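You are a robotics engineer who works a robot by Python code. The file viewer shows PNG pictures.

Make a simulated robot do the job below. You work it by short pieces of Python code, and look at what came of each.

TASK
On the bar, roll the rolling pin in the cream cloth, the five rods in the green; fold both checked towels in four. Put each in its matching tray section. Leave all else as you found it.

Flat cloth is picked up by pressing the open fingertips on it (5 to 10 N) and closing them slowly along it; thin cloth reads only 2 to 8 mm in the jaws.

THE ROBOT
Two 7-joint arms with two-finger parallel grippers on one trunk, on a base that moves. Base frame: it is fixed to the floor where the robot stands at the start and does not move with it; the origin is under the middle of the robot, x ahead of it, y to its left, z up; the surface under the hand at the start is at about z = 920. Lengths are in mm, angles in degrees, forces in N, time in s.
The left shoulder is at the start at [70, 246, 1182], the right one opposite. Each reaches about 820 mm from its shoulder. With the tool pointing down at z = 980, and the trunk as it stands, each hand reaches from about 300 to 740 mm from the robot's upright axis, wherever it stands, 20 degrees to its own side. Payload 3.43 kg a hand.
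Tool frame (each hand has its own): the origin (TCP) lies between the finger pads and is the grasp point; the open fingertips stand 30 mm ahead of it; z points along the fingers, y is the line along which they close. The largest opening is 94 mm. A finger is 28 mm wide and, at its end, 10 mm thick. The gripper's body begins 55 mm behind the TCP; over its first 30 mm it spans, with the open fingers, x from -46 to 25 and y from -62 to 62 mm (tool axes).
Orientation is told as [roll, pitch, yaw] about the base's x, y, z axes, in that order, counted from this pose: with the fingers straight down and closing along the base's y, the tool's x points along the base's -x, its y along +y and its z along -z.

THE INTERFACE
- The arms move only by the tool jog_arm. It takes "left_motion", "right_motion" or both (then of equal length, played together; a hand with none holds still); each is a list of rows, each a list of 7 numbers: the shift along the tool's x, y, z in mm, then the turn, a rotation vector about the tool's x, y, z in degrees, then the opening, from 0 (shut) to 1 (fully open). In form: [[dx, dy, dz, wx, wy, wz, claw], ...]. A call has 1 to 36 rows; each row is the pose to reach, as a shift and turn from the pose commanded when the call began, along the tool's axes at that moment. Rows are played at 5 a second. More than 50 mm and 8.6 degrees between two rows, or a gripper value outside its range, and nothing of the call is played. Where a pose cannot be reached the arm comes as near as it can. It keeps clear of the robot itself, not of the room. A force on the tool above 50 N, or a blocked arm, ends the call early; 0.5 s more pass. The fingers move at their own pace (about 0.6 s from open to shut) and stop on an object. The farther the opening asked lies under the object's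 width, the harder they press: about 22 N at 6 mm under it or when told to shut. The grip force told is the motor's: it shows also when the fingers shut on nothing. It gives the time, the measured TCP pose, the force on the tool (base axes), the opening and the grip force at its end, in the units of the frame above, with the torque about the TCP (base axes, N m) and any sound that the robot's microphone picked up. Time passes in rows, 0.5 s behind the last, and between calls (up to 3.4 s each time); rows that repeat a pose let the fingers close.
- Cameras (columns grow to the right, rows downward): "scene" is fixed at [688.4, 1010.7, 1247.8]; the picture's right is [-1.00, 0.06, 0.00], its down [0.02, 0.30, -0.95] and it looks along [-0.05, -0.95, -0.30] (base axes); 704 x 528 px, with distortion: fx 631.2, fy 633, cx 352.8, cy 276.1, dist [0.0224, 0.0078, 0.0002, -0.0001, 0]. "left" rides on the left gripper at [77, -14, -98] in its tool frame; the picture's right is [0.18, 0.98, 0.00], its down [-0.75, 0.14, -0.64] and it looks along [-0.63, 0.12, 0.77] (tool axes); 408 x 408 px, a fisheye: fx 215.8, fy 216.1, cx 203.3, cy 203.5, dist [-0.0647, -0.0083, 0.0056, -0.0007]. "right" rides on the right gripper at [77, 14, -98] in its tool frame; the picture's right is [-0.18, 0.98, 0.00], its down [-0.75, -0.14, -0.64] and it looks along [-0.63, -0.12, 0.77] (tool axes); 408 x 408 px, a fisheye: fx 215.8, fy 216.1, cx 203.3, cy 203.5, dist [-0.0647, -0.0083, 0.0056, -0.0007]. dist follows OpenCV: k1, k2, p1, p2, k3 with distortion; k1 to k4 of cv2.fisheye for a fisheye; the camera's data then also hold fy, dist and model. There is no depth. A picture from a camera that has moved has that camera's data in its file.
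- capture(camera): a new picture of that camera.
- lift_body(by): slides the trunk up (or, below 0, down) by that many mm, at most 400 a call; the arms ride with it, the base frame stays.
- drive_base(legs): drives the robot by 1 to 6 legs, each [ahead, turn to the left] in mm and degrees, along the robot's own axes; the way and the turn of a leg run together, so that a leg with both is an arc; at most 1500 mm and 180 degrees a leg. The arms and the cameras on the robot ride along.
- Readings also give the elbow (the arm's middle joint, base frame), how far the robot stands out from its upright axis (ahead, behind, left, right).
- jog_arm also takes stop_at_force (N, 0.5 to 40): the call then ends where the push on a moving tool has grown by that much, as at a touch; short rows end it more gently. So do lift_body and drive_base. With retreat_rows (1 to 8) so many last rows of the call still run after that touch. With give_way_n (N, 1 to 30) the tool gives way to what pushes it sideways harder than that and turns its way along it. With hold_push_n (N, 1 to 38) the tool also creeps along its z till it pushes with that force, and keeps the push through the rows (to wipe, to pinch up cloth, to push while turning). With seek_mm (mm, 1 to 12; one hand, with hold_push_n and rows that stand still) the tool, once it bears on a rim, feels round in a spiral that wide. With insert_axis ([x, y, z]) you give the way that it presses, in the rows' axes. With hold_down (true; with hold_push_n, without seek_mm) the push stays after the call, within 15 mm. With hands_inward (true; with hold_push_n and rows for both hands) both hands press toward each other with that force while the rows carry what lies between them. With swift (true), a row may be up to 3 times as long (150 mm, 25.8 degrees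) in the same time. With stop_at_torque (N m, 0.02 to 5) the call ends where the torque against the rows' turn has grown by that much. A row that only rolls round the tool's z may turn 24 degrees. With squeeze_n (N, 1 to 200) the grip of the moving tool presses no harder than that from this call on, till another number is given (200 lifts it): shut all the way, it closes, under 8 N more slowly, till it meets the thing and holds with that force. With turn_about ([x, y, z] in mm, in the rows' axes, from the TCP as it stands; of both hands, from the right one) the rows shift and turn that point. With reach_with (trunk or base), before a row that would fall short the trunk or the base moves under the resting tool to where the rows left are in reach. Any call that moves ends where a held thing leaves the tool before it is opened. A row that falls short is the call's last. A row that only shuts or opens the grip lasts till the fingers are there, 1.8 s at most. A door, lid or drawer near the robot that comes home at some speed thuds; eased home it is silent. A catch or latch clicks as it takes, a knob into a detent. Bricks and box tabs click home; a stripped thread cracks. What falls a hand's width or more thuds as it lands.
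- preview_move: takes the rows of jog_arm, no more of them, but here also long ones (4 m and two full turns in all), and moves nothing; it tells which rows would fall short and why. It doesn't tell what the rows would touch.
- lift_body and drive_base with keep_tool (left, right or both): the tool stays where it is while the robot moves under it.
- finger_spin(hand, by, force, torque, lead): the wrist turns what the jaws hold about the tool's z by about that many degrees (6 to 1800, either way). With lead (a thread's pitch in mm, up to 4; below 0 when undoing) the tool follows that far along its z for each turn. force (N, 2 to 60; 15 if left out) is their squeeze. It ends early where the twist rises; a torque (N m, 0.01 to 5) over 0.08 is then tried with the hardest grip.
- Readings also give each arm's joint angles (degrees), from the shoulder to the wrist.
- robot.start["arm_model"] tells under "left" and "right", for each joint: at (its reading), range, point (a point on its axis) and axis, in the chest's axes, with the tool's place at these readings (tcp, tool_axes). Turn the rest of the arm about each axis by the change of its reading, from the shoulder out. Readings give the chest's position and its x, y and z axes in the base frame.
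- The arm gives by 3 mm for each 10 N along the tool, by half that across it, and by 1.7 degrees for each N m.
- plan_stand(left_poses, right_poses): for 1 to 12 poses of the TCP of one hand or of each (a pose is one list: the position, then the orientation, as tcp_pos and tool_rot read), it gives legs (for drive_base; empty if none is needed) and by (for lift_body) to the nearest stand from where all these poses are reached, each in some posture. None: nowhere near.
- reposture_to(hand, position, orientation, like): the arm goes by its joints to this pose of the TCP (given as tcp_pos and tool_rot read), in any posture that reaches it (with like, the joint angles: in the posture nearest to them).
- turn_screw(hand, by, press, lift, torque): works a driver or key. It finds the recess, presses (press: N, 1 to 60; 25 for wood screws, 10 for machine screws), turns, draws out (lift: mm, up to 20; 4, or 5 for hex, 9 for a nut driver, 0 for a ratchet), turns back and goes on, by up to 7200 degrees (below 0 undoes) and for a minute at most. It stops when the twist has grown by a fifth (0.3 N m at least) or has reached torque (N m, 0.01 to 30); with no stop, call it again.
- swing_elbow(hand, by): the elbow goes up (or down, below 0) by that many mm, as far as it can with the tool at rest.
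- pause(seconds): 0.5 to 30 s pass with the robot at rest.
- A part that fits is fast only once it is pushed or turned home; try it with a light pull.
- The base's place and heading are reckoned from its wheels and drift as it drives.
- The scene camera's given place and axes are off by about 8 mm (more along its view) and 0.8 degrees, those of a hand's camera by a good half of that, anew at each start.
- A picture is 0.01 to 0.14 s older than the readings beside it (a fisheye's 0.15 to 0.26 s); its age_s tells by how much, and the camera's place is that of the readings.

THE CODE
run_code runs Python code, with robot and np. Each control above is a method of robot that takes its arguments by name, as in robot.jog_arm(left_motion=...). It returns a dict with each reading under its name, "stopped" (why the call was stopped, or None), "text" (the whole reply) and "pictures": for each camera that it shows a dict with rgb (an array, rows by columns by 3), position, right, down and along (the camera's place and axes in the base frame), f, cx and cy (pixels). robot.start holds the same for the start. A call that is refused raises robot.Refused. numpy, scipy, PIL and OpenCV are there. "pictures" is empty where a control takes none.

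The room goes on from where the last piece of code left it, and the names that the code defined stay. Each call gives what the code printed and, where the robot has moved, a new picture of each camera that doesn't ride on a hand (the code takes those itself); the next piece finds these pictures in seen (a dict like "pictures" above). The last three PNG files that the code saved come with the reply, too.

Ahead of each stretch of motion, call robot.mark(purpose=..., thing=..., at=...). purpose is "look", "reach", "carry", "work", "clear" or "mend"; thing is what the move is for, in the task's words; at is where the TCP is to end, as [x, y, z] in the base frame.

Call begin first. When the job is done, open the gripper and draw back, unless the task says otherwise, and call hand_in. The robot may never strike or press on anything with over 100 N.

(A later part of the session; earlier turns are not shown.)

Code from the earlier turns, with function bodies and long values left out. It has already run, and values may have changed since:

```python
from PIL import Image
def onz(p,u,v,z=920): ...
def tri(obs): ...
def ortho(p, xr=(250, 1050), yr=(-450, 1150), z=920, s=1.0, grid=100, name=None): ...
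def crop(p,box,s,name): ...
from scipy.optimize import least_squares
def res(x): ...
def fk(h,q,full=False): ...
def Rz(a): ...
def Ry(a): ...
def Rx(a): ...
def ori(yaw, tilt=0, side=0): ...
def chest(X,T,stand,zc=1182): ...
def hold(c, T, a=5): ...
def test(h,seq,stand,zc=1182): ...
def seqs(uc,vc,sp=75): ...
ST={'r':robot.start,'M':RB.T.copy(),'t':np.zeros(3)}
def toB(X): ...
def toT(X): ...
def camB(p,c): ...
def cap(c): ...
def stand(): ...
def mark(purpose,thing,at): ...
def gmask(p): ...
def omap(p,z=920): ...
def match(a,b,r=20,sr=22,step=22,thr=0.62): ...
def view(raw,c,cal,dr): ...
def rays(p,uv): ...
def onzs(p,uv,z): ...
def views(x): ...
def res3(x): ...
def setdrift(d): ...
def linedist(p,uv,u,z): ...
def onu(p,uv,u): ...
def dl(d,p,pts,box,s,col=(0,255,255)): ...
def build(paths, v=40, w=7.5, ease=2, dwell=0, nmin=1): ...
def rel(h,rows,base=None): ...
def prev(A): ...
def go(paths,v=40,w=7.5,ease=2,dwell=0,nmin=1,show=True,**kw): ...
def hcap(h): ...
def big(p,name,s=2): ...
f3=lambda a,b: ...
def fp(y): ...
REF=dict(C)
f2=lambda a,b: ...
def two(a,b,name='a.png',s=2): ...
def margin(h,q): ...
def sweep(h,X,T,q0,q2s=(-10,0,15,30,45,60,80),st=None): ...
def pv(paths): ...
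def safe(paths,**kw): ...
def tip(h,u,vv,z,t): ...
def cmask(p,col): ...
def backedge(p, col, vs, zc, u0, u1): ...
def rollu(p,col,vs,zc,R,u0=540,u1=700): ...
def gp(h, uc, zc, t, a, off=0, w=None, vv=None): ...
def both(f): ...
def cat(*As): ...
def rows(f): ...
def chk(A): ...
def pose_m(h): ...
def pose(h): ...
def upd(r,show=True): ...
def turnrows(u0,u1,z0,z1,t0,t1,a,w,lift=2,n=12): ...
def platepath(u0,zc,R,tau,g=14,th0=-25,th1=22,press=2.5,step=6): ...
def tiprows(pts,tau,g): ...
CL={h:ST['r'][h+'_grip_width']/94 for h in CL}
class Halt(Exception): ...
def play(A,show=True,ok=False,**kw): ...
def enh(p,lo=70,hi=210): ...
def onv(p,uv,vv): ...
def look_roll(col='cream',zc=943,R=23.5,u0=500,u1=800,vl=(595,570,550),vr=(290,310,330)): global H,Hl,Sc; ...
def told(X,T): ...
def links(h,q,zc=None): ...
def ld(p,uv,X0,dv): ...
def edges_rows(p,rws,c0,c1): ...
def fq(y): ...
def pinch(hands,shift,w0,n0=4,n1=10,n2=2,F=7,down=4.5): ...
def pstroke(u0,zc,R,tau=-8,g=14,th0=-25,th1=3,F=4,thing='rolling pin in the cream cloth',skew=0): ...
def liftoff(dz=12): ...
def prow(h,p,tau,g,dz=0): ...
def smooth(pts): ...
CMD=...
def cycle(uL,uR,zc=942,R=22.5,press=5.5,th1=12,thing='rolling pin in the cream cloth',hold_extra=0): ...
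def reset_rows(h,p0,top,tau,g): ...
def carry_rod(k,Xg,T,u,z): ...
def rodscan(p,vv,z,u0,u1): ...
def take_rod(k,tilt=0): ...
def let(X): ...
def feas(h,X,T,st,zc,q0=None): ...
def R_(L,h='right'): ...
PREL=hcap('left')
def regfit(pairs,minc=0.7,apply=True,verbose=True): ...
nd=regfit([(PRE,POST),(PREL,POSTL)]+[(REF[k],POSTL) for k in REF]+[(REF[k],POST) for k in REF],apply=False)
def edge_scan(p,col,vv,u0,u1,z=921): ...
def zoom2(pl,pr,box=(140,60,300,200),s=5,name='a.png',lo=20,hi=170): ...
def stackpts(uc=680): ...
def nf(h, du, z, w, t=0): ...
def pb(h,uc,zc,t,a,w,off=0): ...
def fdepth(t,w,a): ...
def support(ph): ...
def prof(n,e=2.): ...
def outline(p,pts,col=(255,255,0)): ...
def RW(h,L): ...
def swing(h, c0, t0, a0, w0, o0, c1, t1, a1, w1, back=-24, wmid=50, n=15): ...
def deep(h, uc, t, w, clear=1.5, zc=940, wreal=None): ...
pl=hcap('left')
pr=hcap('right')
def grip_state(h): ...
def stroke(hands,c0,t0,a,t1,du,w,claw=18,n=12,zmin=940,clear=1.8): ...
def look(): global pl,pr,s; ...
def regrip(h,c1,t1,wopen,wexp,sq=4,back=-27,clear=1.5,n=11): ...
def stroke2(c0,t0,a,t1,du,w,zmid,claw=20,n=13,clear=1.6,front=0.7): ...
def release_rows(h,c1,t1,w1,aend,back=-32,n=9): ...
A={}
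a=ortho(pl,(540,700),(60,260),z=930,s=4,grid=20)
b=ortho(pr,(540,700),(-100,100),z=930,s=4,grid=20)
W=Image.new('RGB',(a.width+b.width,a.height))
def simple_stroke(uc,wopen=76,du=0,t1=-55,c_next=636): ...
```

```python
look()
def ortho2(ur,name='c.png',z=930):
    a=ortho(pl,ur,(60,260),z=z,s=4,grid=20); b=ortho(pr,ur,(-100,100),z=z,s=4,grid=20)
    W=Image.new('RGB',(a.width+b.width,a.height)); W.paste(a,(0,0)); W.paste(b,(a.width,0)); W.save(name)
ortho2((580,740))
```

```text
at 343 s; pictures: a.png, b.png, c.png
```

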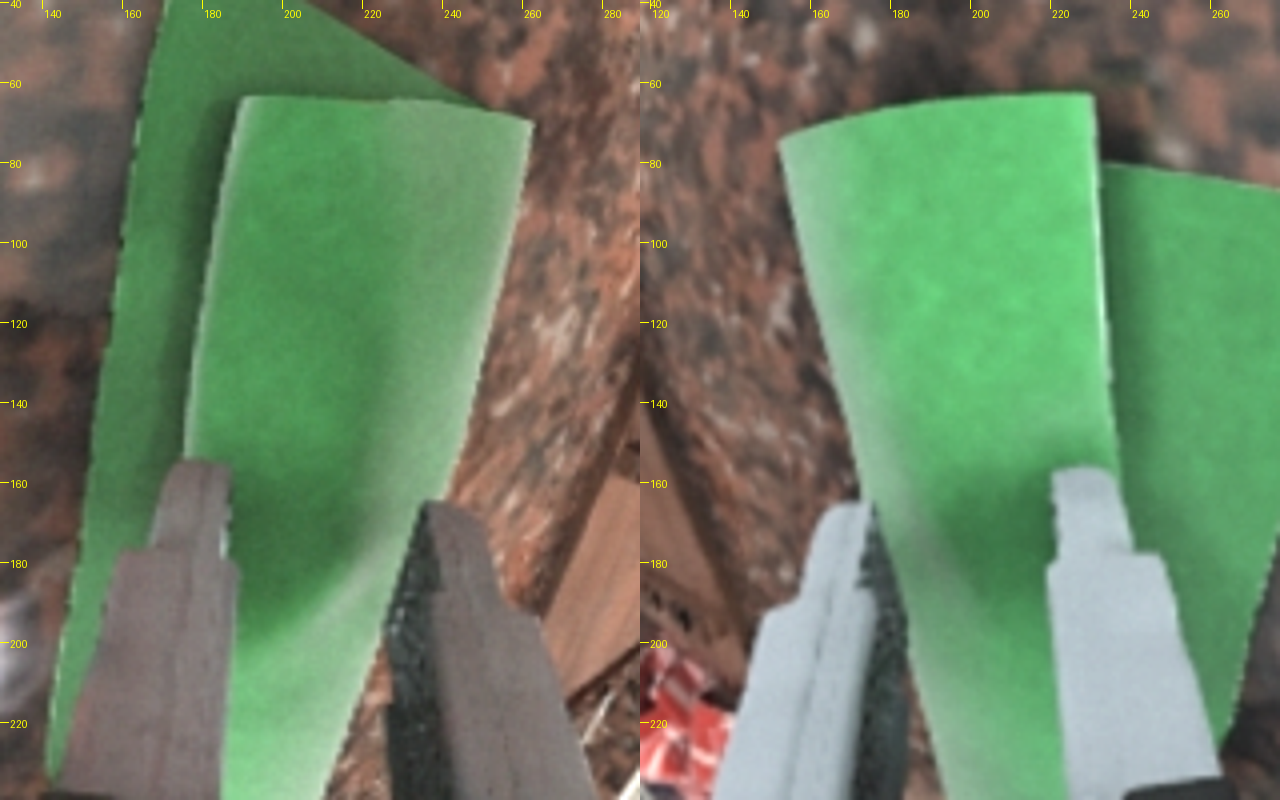

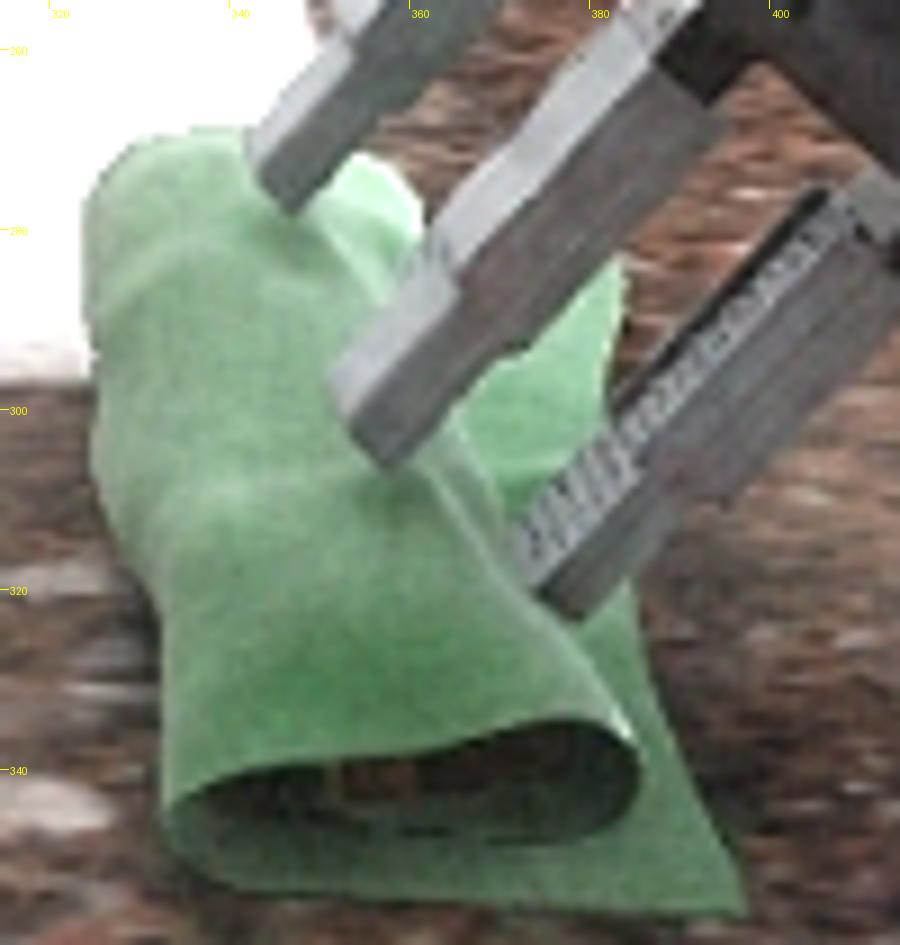

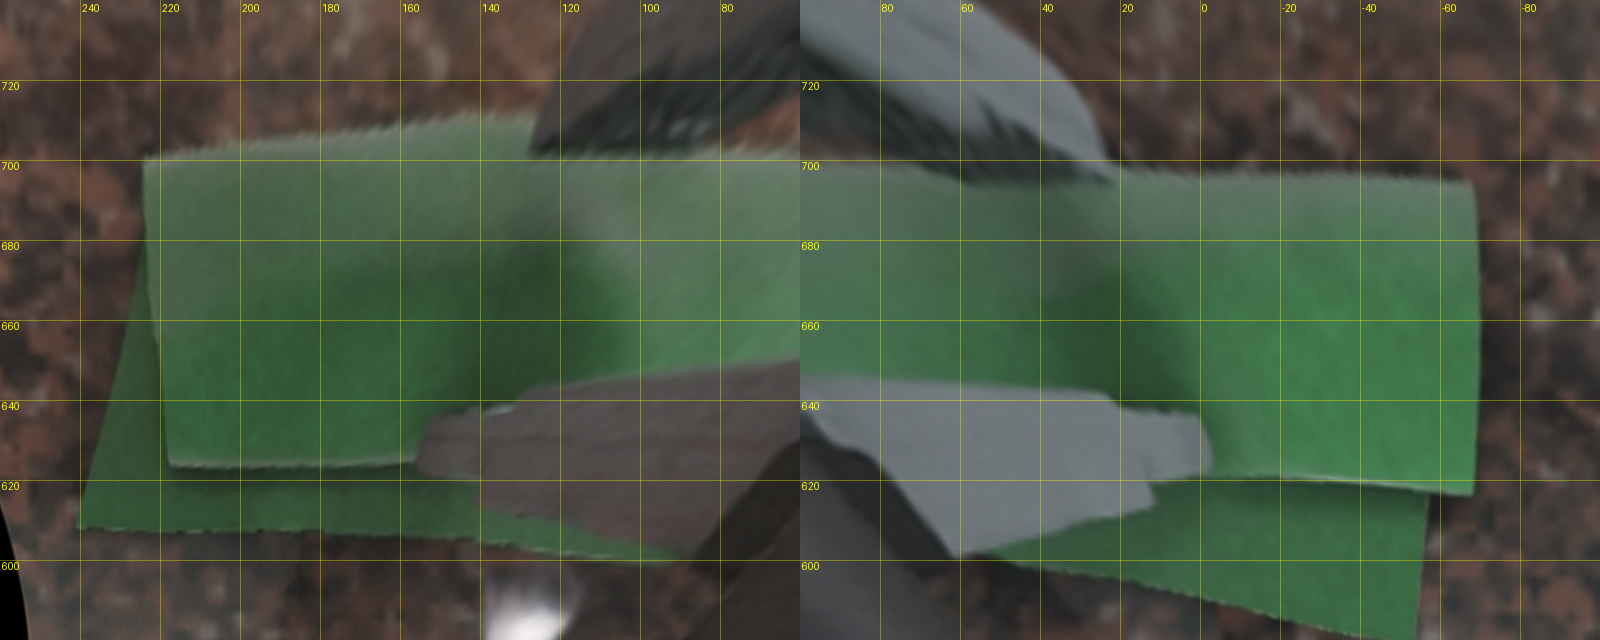

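```python
CMD['left']=CMD['right']=None
for h in('left','right'): CL[h]=ST['r'][h+'_grip_width']/94
mark('clear','green roll',(700,230,1075))
Xl,Tl=pose_m('left');Xr,Tr=pose_m('right')
P={'left':[(Xl-Tl[:,2]*14+[0,0,6],Tl,40),((650,190,1045),ori(-60,-20),40),((700,230,1075),ori(-15),34)],
   'right':[(Xr-Tr[:,2]*14+[0,0,6],Tr,40),((620,5,1045),ori(55,-20),40),((645,-5,1075),ori(-15),34)]}
safe(P,v=[15,35,40],squeeze_n=200)
pl=hcap('left');pr=hcap('right'); two(pl,pr)
```

```text
t 347.4 stopped: None stand [184.1 251.  -15.3] chest z 1185.5
  left [ 700.2  230.1 1074.7] z [-0. -0. -1.] y [ 0.26  0.97 -0.  ] w 35.2 gf 0.1 F [-1.3, -1.6, 0.9] q [132  26  51  97 -28 -85  76]
  right [ 645.3   -4.9 1074.9] z [ 0. -0. -1.] y [0.26 0.97 0.  ] w 33.6 gf 0.0 F [-0.3, -0.2, -0.1] q [154 -10  11  96  23 -66  29]
   ['stops so far: 2, the hardest at 62 N']
at 347 s; pictures: scene, a.png
```

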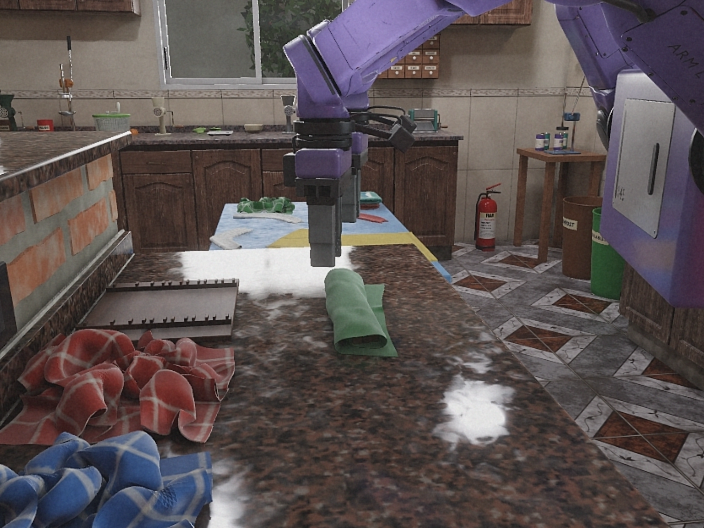

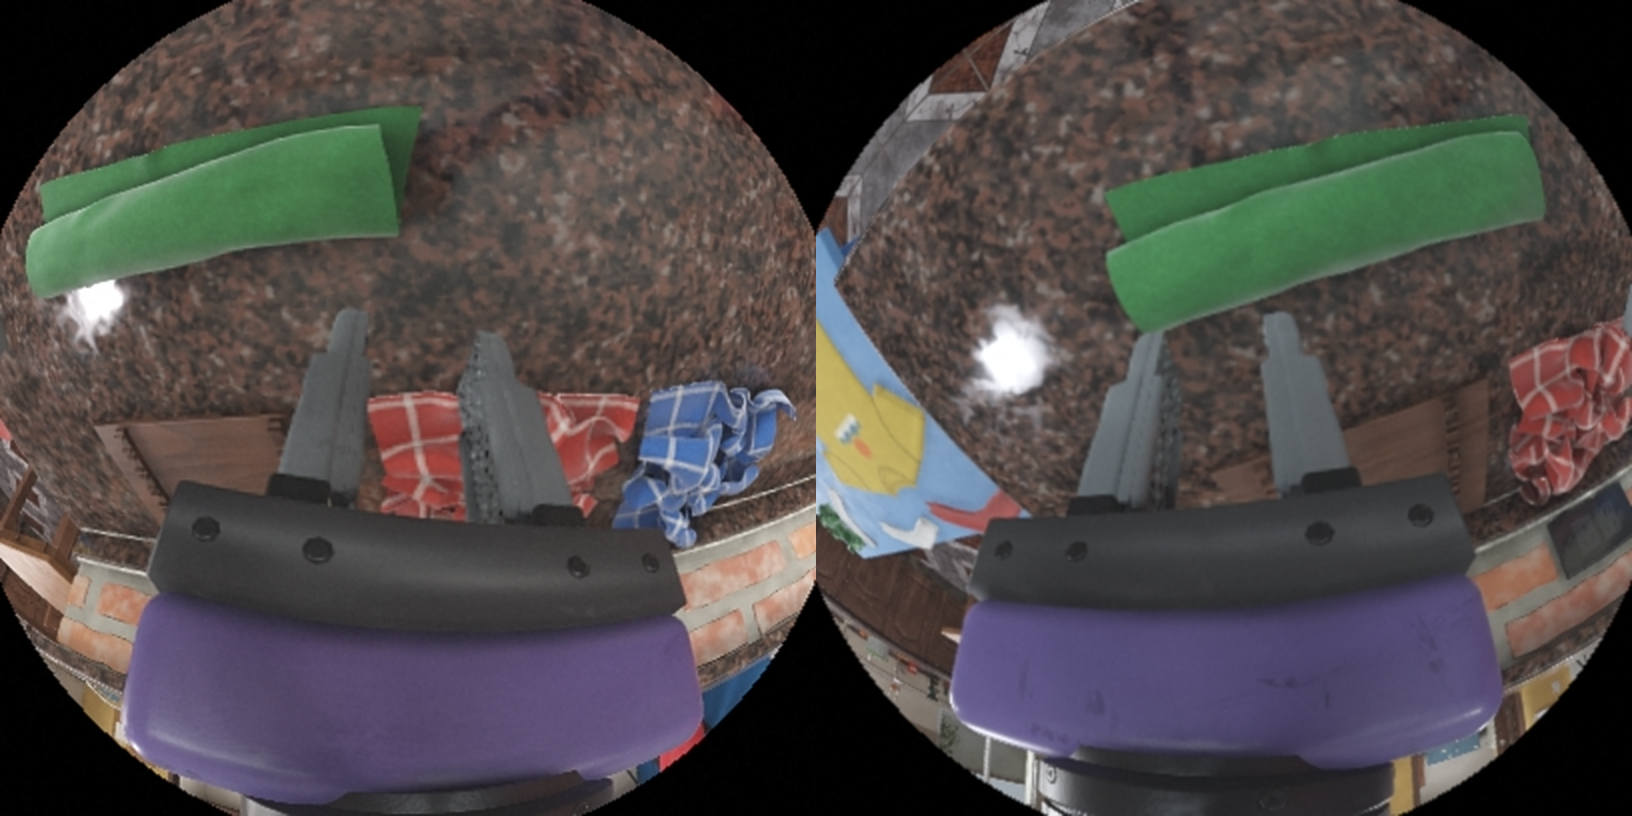

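```python
REF['L4']=pl;REF['R4']=pr
print(ST['r']['stands out'],toB(ST['r']['left_elbow']),toB(ST['r']['right_elbow']))
mark('reach','blue checked towel',(690,640,1075))
r=robot.drive_base(legs=[[0,104],[205,0],[0,-80]]); CMD['left']=CMD['right']=None; upd(r)
pl=hcap('left');pr=hcap('right'); two(pl,pr)
nd=regfit([(REF[k],p) for k in REF for p in(pl,pr)],apply=False); print(nd,ST['d'])
```

```text
[570.0, 270.0, 430.0, 310.0] [ 550.79  518.68 1353.  ] [ 350.53   12.63 1426.  ]
t 354.9 stopped: stopped in leg 2: the robot was blocked (the scanner: something stands in the base's way); the commanded pose is now the measured one stand [186.6 278.2  88.6] chest z 1185.5
  left [  87.1  784.7 1074.9] z [ 0.  0. -1.] y [-1.    0.02 -0.  ] w 35.2 gf 0.0 F [0.7, -0.1, 0.9] q [132  26  50  97 -28 -85  76]
  right [ 328.4  786.8 1074.8] z [ 0.  0. -1.] y [-1.    0.02 -0.  ] w 33.6 gf 0.0 F [-0.2, 0.1, 0.2] q [153 -10  11  96  23 -66  29]
   ['stops so far: 3, the hardest at 62 N']
0  
0  
0  
0  
0  
0  
0  
0  
0  
0  
0  
0  
0  
0  
0  
0  
0  
0  
0  
0  
0  
0  
0  
0  
Traceback (most recent call last):
  File "code130", line 6, in <module>
    nd=regfit([(REF[k],p) for k in REF for p in(pl,pr)],apply=False); print(nd,ST['d'])
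  File "code95", line 7, in regfit
    M=np.vstack(M)
ValueError: need at least one array to concatenate
at 355 s; pictures: scene, a.png
```

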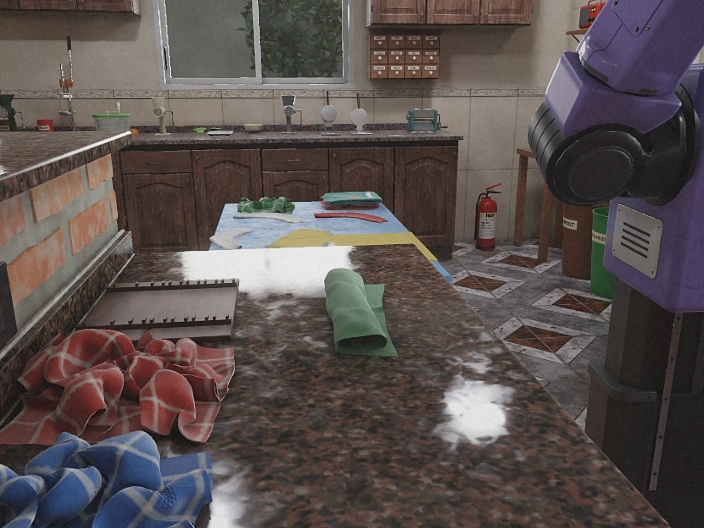

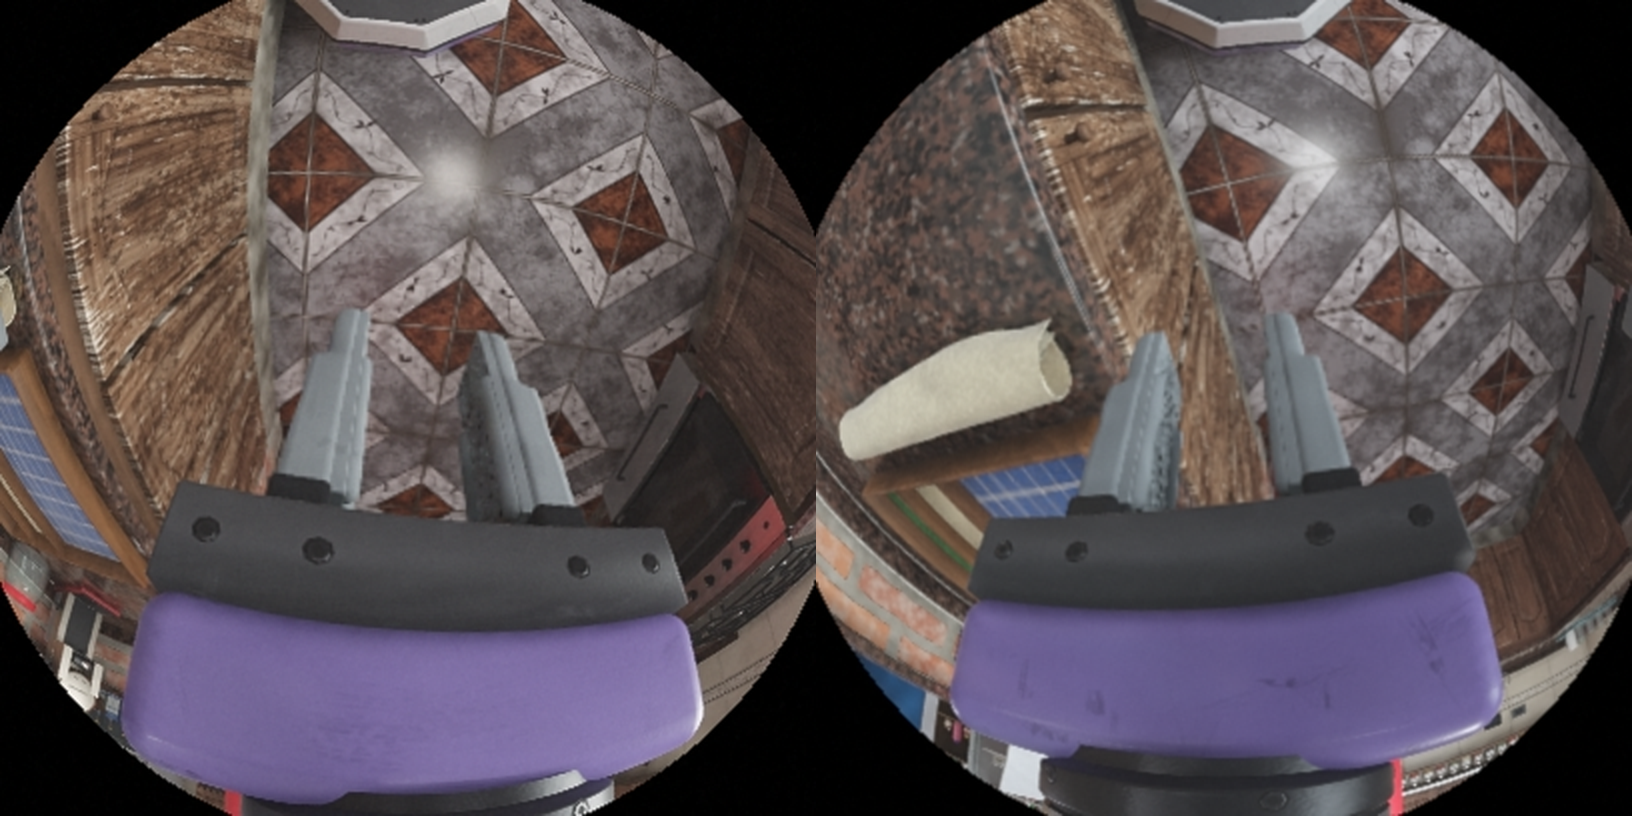

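```python
print(r['text'][-900:])
print('floor line L',[np.round(onz(pl,a/2,b/2,0)) for a,b in((281,10),(270,100),(267,200),(270,320),(277,420))])
print('floor line R',[np.round(onz(pr,(a-816)/2,b/2,0)) for a,b in((1128,10),(1160,115),(1195,220),(1235,335),(1262,420))])
print('bar edge R',[np.round(onz(pr,(a-816)/2,b/2,920)) for a,b in((992,70),(1030,180),(1085,310))])
print('base L',[np.round(onz(pl,a/2,b/2,100)) for a,b in((298,8),(333,40),(425,52),(507,22))])
```

```text
t_ft_torque: [-0.01, 0.09, 0.0]
left_grip_width: 35.2
left_finger_force: 0.0
left_joint angles: [132.4, 25.8, 50.4, 97.0, -28.3, -84.7, 76.5]
left_elbow: [-206.0, 567.0, 1354.0]
right_tcp_pos: [266.1, 810.5, 1074.8]
right_tool_rot: [0.0, -0.1, 92.2]
right_ft_force: [-0.2, 0.1, 0.2]
right_ft_torque: [0.0, -0.01, -0.01]
right_grip_width: 33.6
right_finger_force: 0.0
right_joint angles: [153.4, -10.4, 10.7, 95.8, 23.1, -65.8, 28.9]
right_elbow: [336.0, 524.0, 1426.0]
trunk travel left (down, up): [-766.0, 74.0]
robot x, y, heading: [154.7, 294.4, 92.0]
stands out: [570.0, 270.0, 430.0, 310.0]
chest position: [154.2, 295.4, 1185.5]
chest axes: [[-0.0309, 0.9995, -0.0001], [-0.9995, -0.0309, -0.0001], [-0.0001, 0.0001, 1.0]]
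stops so far: 3, the hardest at 62 N
stopped in leg 2: the robot was blocked (the scanner: something stands in the base's way); the commanded pose is now the measured one
floor line L [array([494., 381.,   0.]), array([472., 687.,   0.]), array([446., 995.,   0.]), array([ 420., 1394.,    0.]), array([ 400., 1823.,    0.])]
floor line R [array([476., 290.,   0.]), array([465., 662.,   0.]), array([443., 992.,   0.]), array([ 405., 1385.,    0.]), array([ 374., 1755.,    0.])]
bar edge R [array([440., 617., 920.]), array([434., 709., 920.]), array([428., 810., 920.])]
base L [array([417., 405., 100.]), array([310., 510., 100.]), array([ 89., 520., 100.]), array([-85., 369., 100.])]
at 355 s; pictures: none, as the robot has not moved
```

```python
def rot_about(ang,c,shift=(0,0)):
    d=ST['d']; R2=Rz(ang)[:2,:2]; c=np.array(c[:2],float)
    setdrift(np.r_[R2@(d[:2]-c)+c+np.array(shift),d[2]+ang])
rot_about(-3.6,stand(),(6,0)); print(stand())
mark('reach','blue checked towel',(690,640,1075))
r=robot.drive_base(legs=[[0,9],[182,0],[0,-88]]); CMD['left']=CMD['right']=None; upd(r)
pl=hcap('left');pr=hcap('right'); two(pl,pr)
print('bar edge',)
```

```text
(np.float64(192.64179815901838), np.float64(278.18001756451145), np.float64(85.01159422101264))
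t 361.1 stopped: None stand [179.1 463.9   4.5] chest z 1185.5
  left [ 673.2  614.5 1074.8] z [ 0. -0. -1.] y [-0.09  1.   -0.  ] w 35.2 gf 0.1 F [0.1, -1.9, 0.7] q [132  26  50  97 -28 -85  76]
  right [ 701.6  375.3 1074.7] z [ 0.  0. -1.] y [-0.09  1.    0.  ] w 33.6 gf 0.0 F [-0.1, -0.1, -0.1] q [153 -10  11  96  23 -66  29]
   ['stops so far: 3, the hardest at 62 N']
bar edge
at 361 s; pictures: scene, a.png
```

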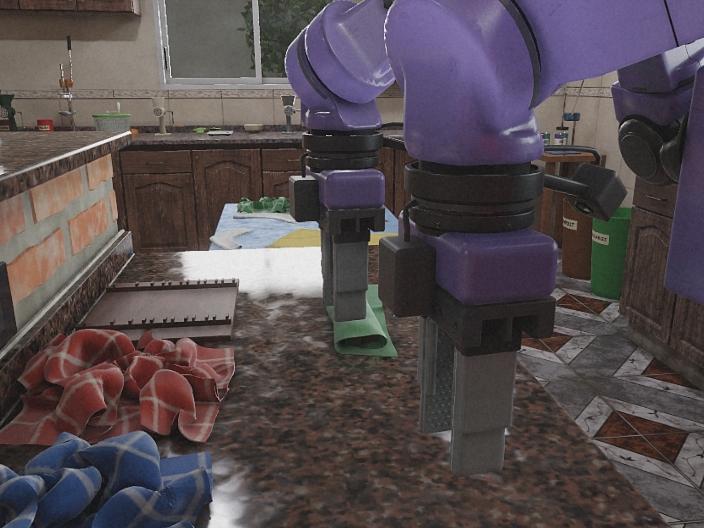

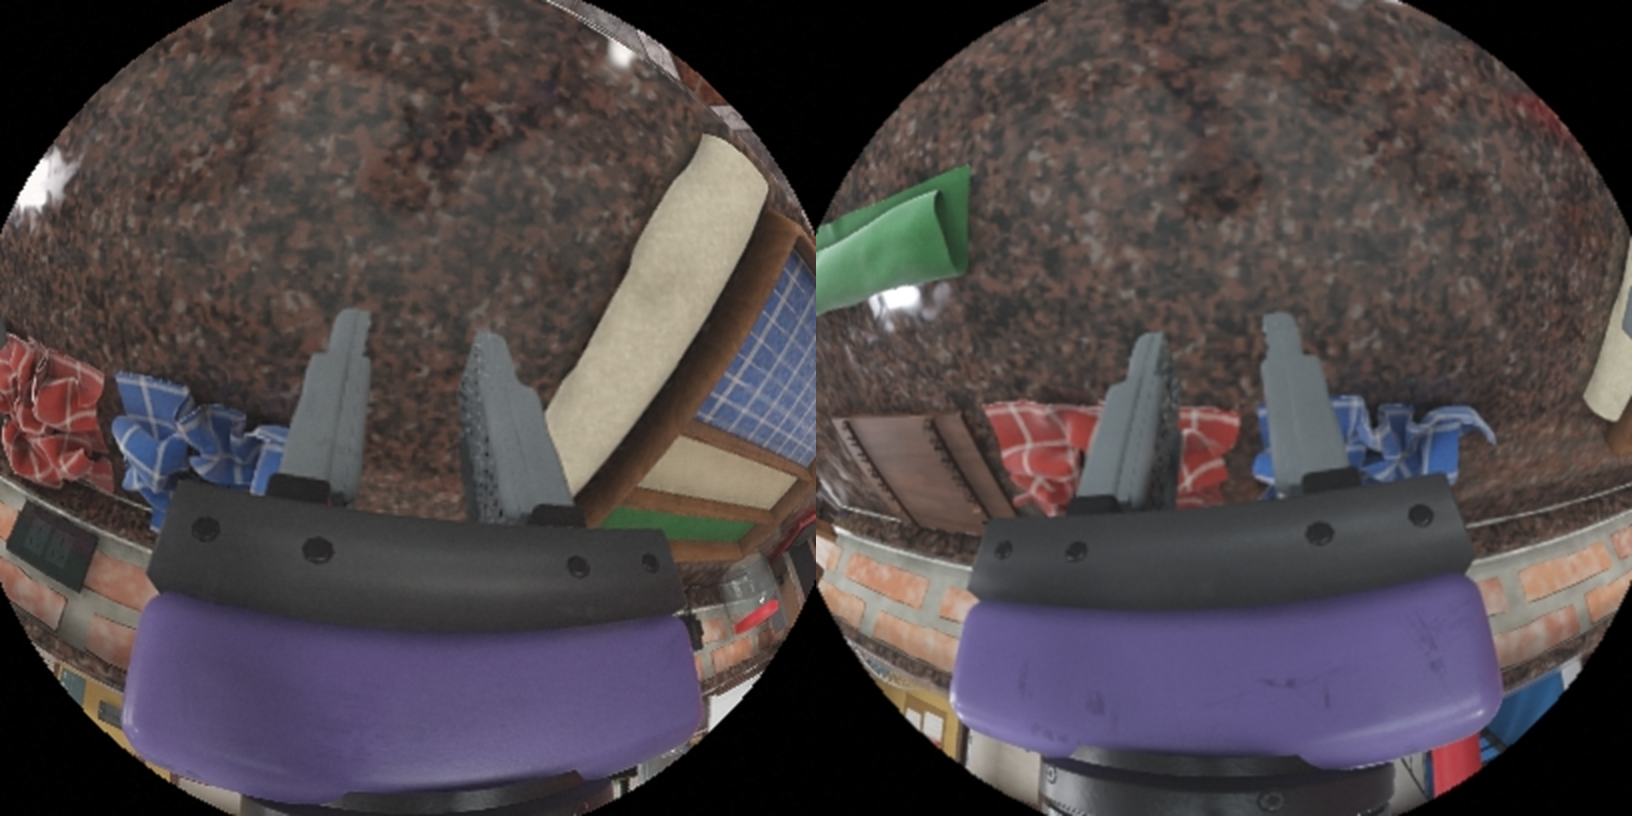

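```python
print(np.round(onz(pr,(970-816)/2,83,921)),np.round(onz(pl,58,186,922)))
def regfit2(cur,keys=None,sr=40,apply=True):
    M=[]
    for k in (keys or REF):
        for p in cur:
            m=match(REF[k],p,sr=sr); m=m[m[:,4]>0.72] if len(m) else m
            if len(m)>2: M.append(m); print(k,p['cam'],len(m),np.round(np.median(m[:,2:4]-m[:,:2],0),1),np.round(m[:,:2].mean(0)))
    M=np.vstack(M)
    def f(x): return ((Rz(x[2])[:2,:2]@M[:,2:4].T).T+x[:2]-M[:,:2]).ravel()
    s_=least_squares(f,np.zeros(3),loss='cauchy',f_scale=1.0); res=f(s_.x).reshape(-1,2)
    print('corr',np.round(s_.x,2),'res med',np.round(np.median(np.abs(res),0),2),len(M))
    d=ST['d']; nd=np.r_[Rz(s_.x[2])[:2,:2]@d[:2]+s_.x[:2],d[2]+s_.x[2]]
    if apply: setdrift(nd); print('drift',np.round(nd,2),np.round(stand(),1))
    return nd
regfit2([pl,pr],['L3','L4','R4','L0','L1','L2','R2','H2'])
pl=hcap('left');pr=hcap('right'); regfit2([pl,pr],['L3','L4','R4'],sr=15)
pl=hcap('left');pr=hcap('right'); REF['L5']=pl;REF['R5']=pr
print(np.round(onz(pr,(970-816)/2,83,921)),np.round(onz(pl,58,186,922)))
```

```text
[612. 219. 921.] [830. 396. 922.]
L3 left 36 [  0.3 -31.1] [738. 410.]
L3 right 20 [ -1.7 -30.4] [675. 375.]
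L4 left 32 [  4.8 -28. ] [687. 448.]
L4 right 60 [  2.7 -27.9] [642. 390.]
R4 left 9 [ -5.2 -29.1] [781. 309.]
L0 left 21 [ 14.7 -24.5] [572. 680.]
L0 right 6 [ 15.3 -29.1] [648. 661.]
L1 left 28 [ 17.5 -25.2] [550. 709.]
L2 left 28 [ 16.2 -25.3] [557. 707.]
L2 right 7 [ 19.9 -33.8] [701. 748.]
R2 right 34 [ 15.1 -33.3] [721. 676.]
corr [15.34 -1.07  2.64] res med [0.74 0.85] 281
drift [18.38  3.86  0.08] [172.9 470.6   7.2]
L3 left 36 [-3.1  1.2] [738. 410.]
L3 right 22 [-1.9 -0.9] [689. 405.]
L4 left 32 [0.  2.2] [687. 448.]
L4 right 61 [1.1 0.5] [641. 386.]
R4 left 9 [-3.3  5.2] [781. 309.]
corr [ 0.56 -2.1   0.08] res med [1.44 0.97] 160
drift [18.93  1.79  0.16] [172.8 468.7   7.2]
[616. 244. 921.] [826. 432. 922.]
at 361 s; pictures: none, as the robot has not moved
```

```python
crop(enh(REF['L3'],10,200),(170,70,370,250),6,'a.png')
crop(enh(pr,10,200),(200,180,360,270),8,'b.png')
ortho(REF['L3'],(780,1050),(160,720),z=922,s=2.5,grid=50,name='c.png')
```

```text
at 361 s; pictures: a.png, b.png, c.png
```

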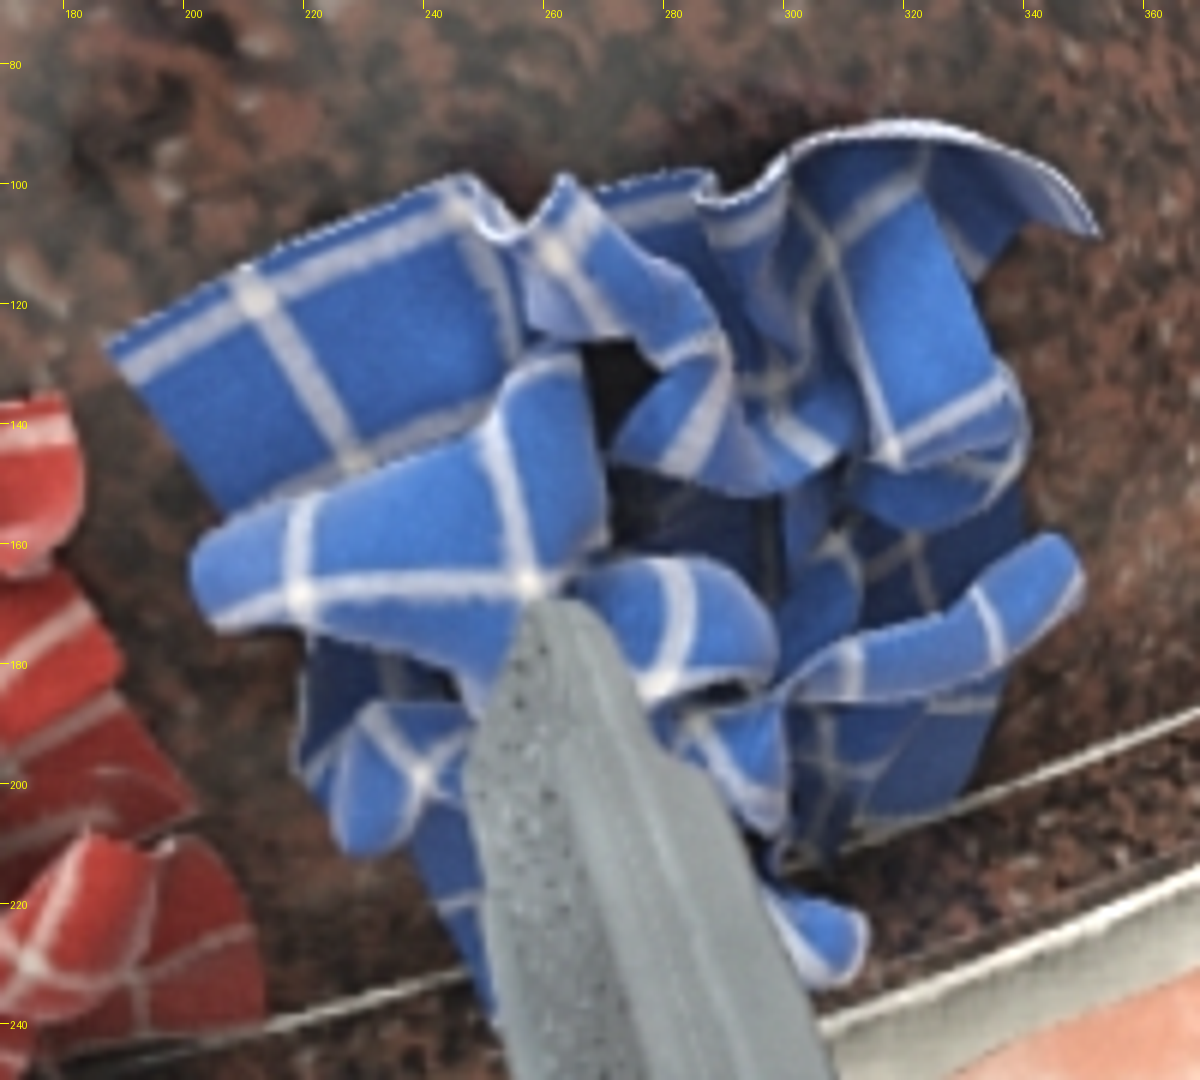

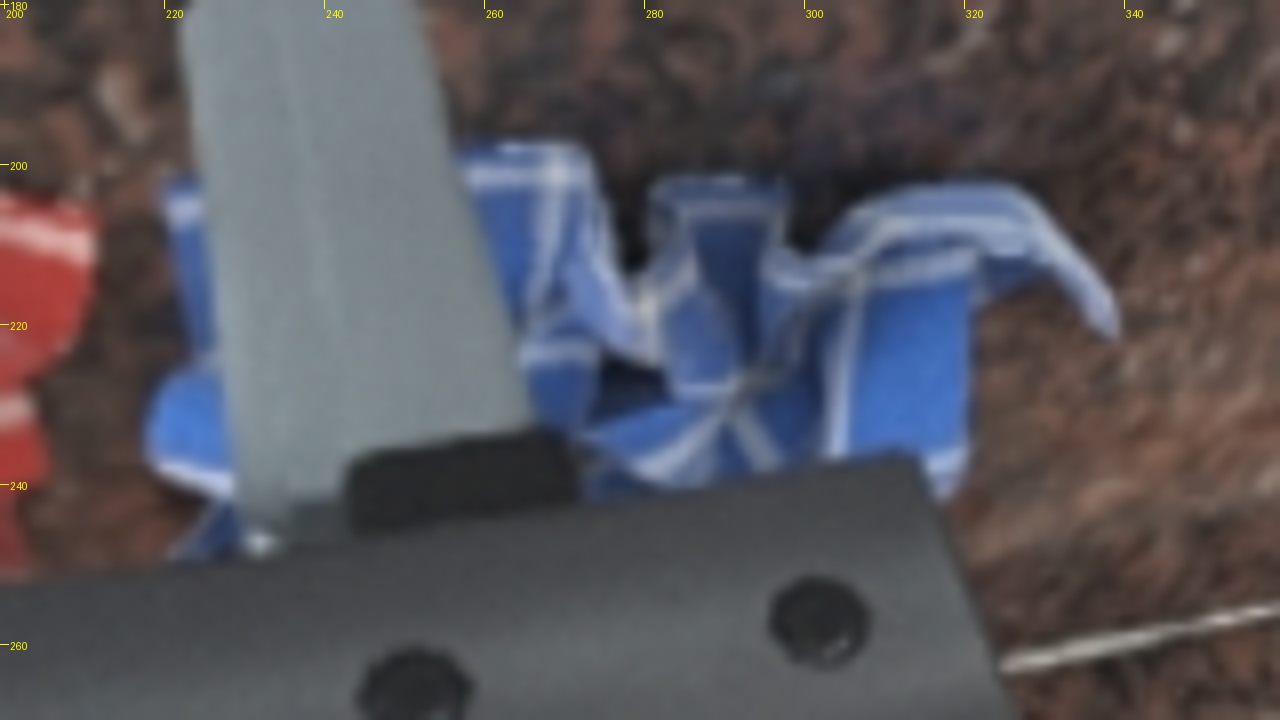

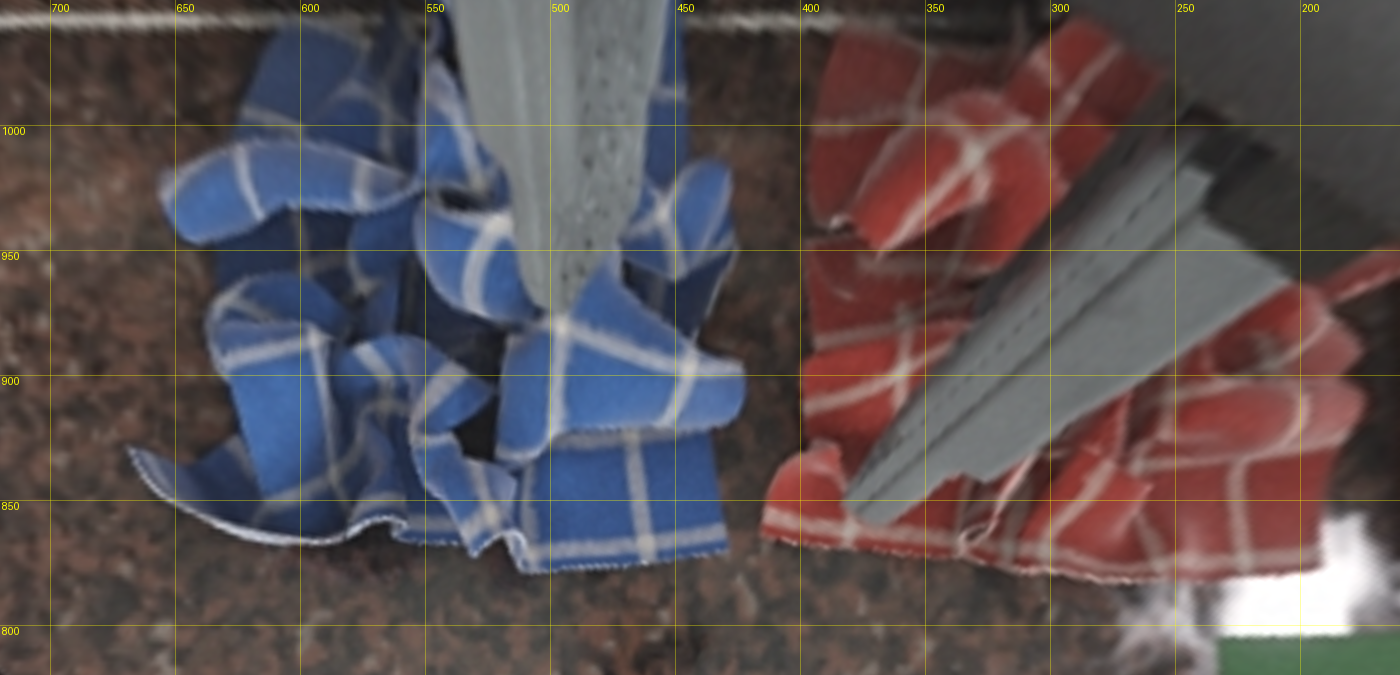

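```python
L3=REF['L3']
print('tip',tri([(L3,352.5,108.5),(pr,339,222)]))
print('right corner',tri([(L3,187,127.5),(pl,58,186),(pr,219.5,202)]))
crop(enh(PREL,10,200),(0,190,130,290),8,'a.png')
crop(enh(pl,10,200),(40,170,170,280),8,'b.png')
crop(enh(REF['L4'],10,200),(300,170,408,280),8,'c.png')
```

```text
tip (array([857.78, 644.68, 951.09]), [array([-1. ,  0.5]), array([ 0.9, -0.1])])
right corner (array([833.28, 426.02, 913.36]), [array([-0.6,  0.5]), array([ 0.1, -0.4]), array([0.6, 0.2])])
at 361 s; pictures: a.png, b.png, c.png
```

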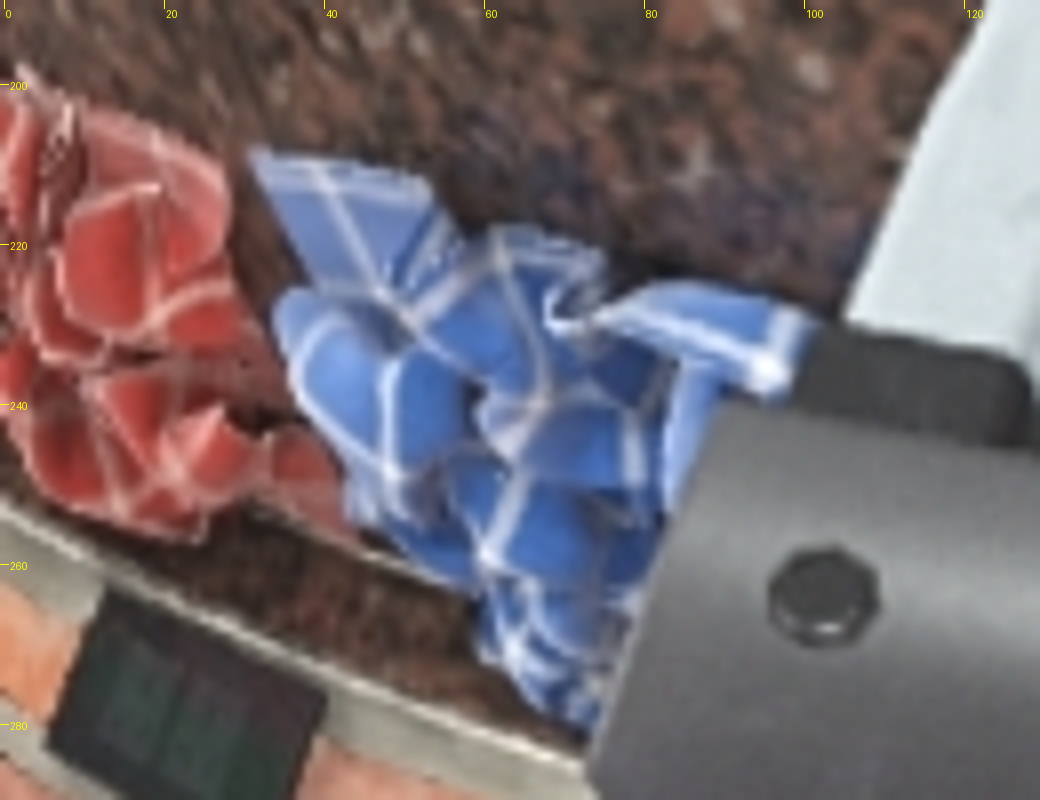

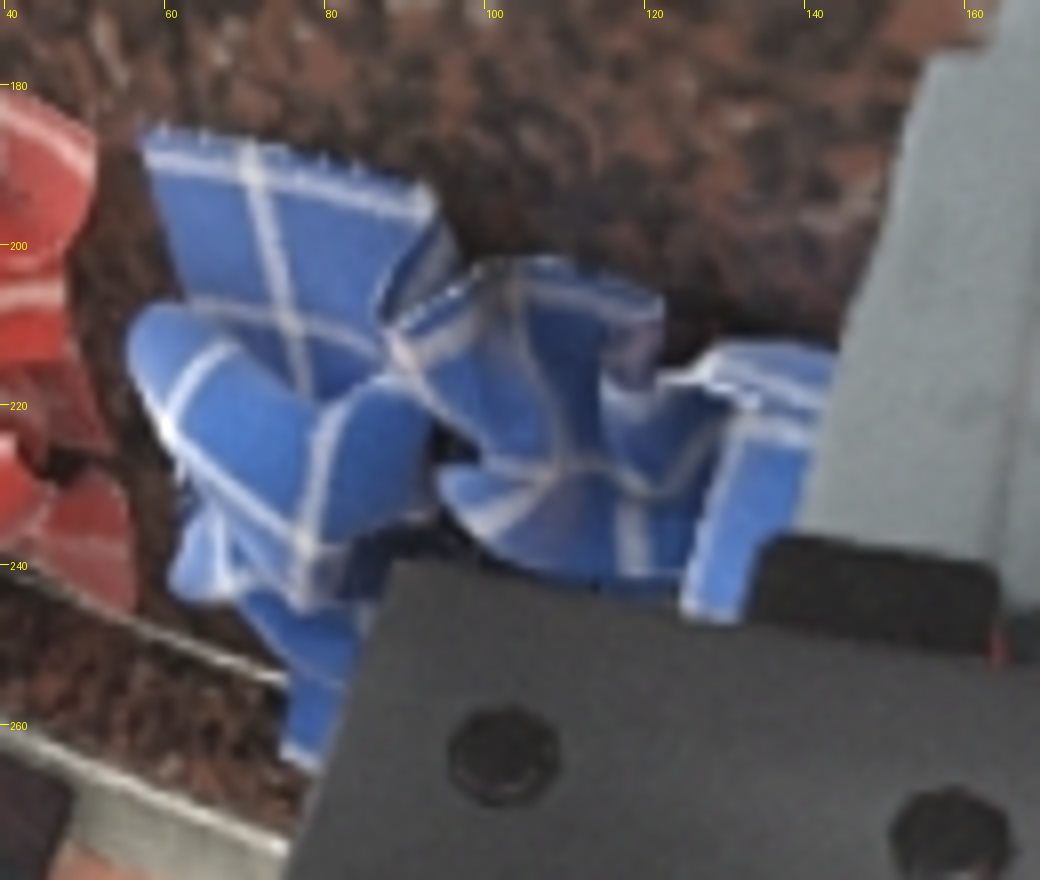

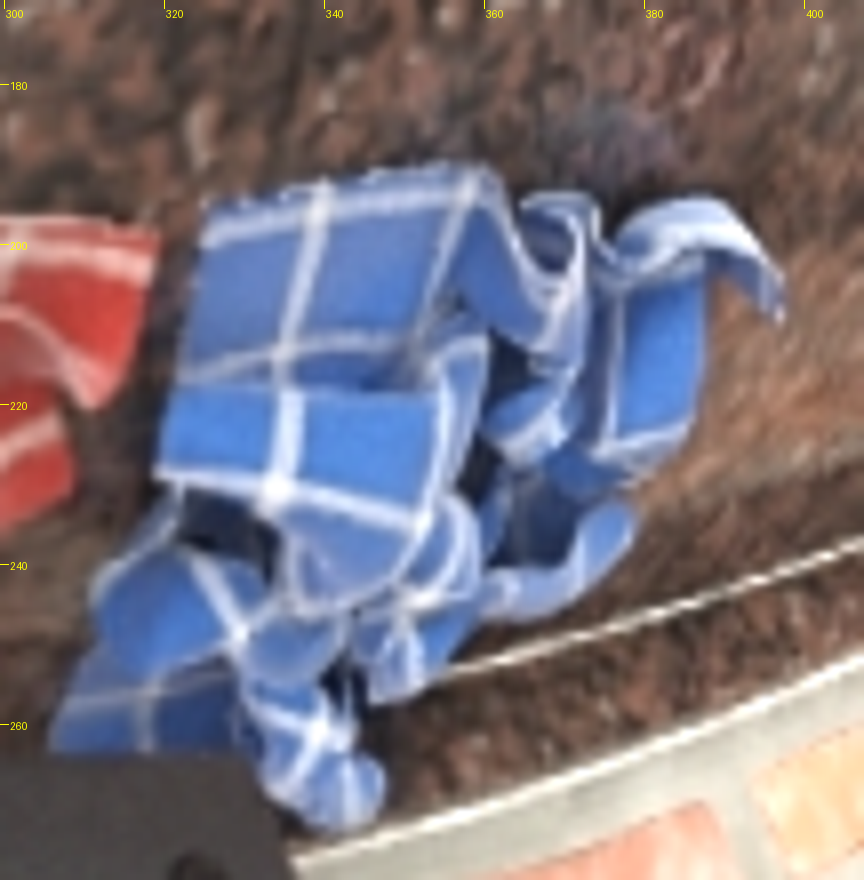

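```python
mark('reach','blue checked towel',(850,638,1025))
P={'left':[((770,632,1065),ori(55),34),((848,638,1030),ori(90),34)],'right':[((775,412,1055),ori(-20),32),((834,440,1005),ori(-42),32)]}
safe(P)
pl=hcap('left');pr=hcap('right'); two(pl,pr)
```

```text
NOT PLAYED: left hand would fall short: row 12, 13 (row 12: the arm is stretched; short by 11.0 mm and 4.0 degrees; no clear posture reaches the last pose from here; it does with the base 100.0 mm ahead and 0.0 to the left; it does with the tool turned by [2.0, -30.0, 0.0] degrees about the base axes; with reach_with the robot looks for a place from which the rows are in reach)
at 361 s; pictures: scene, a.png
```

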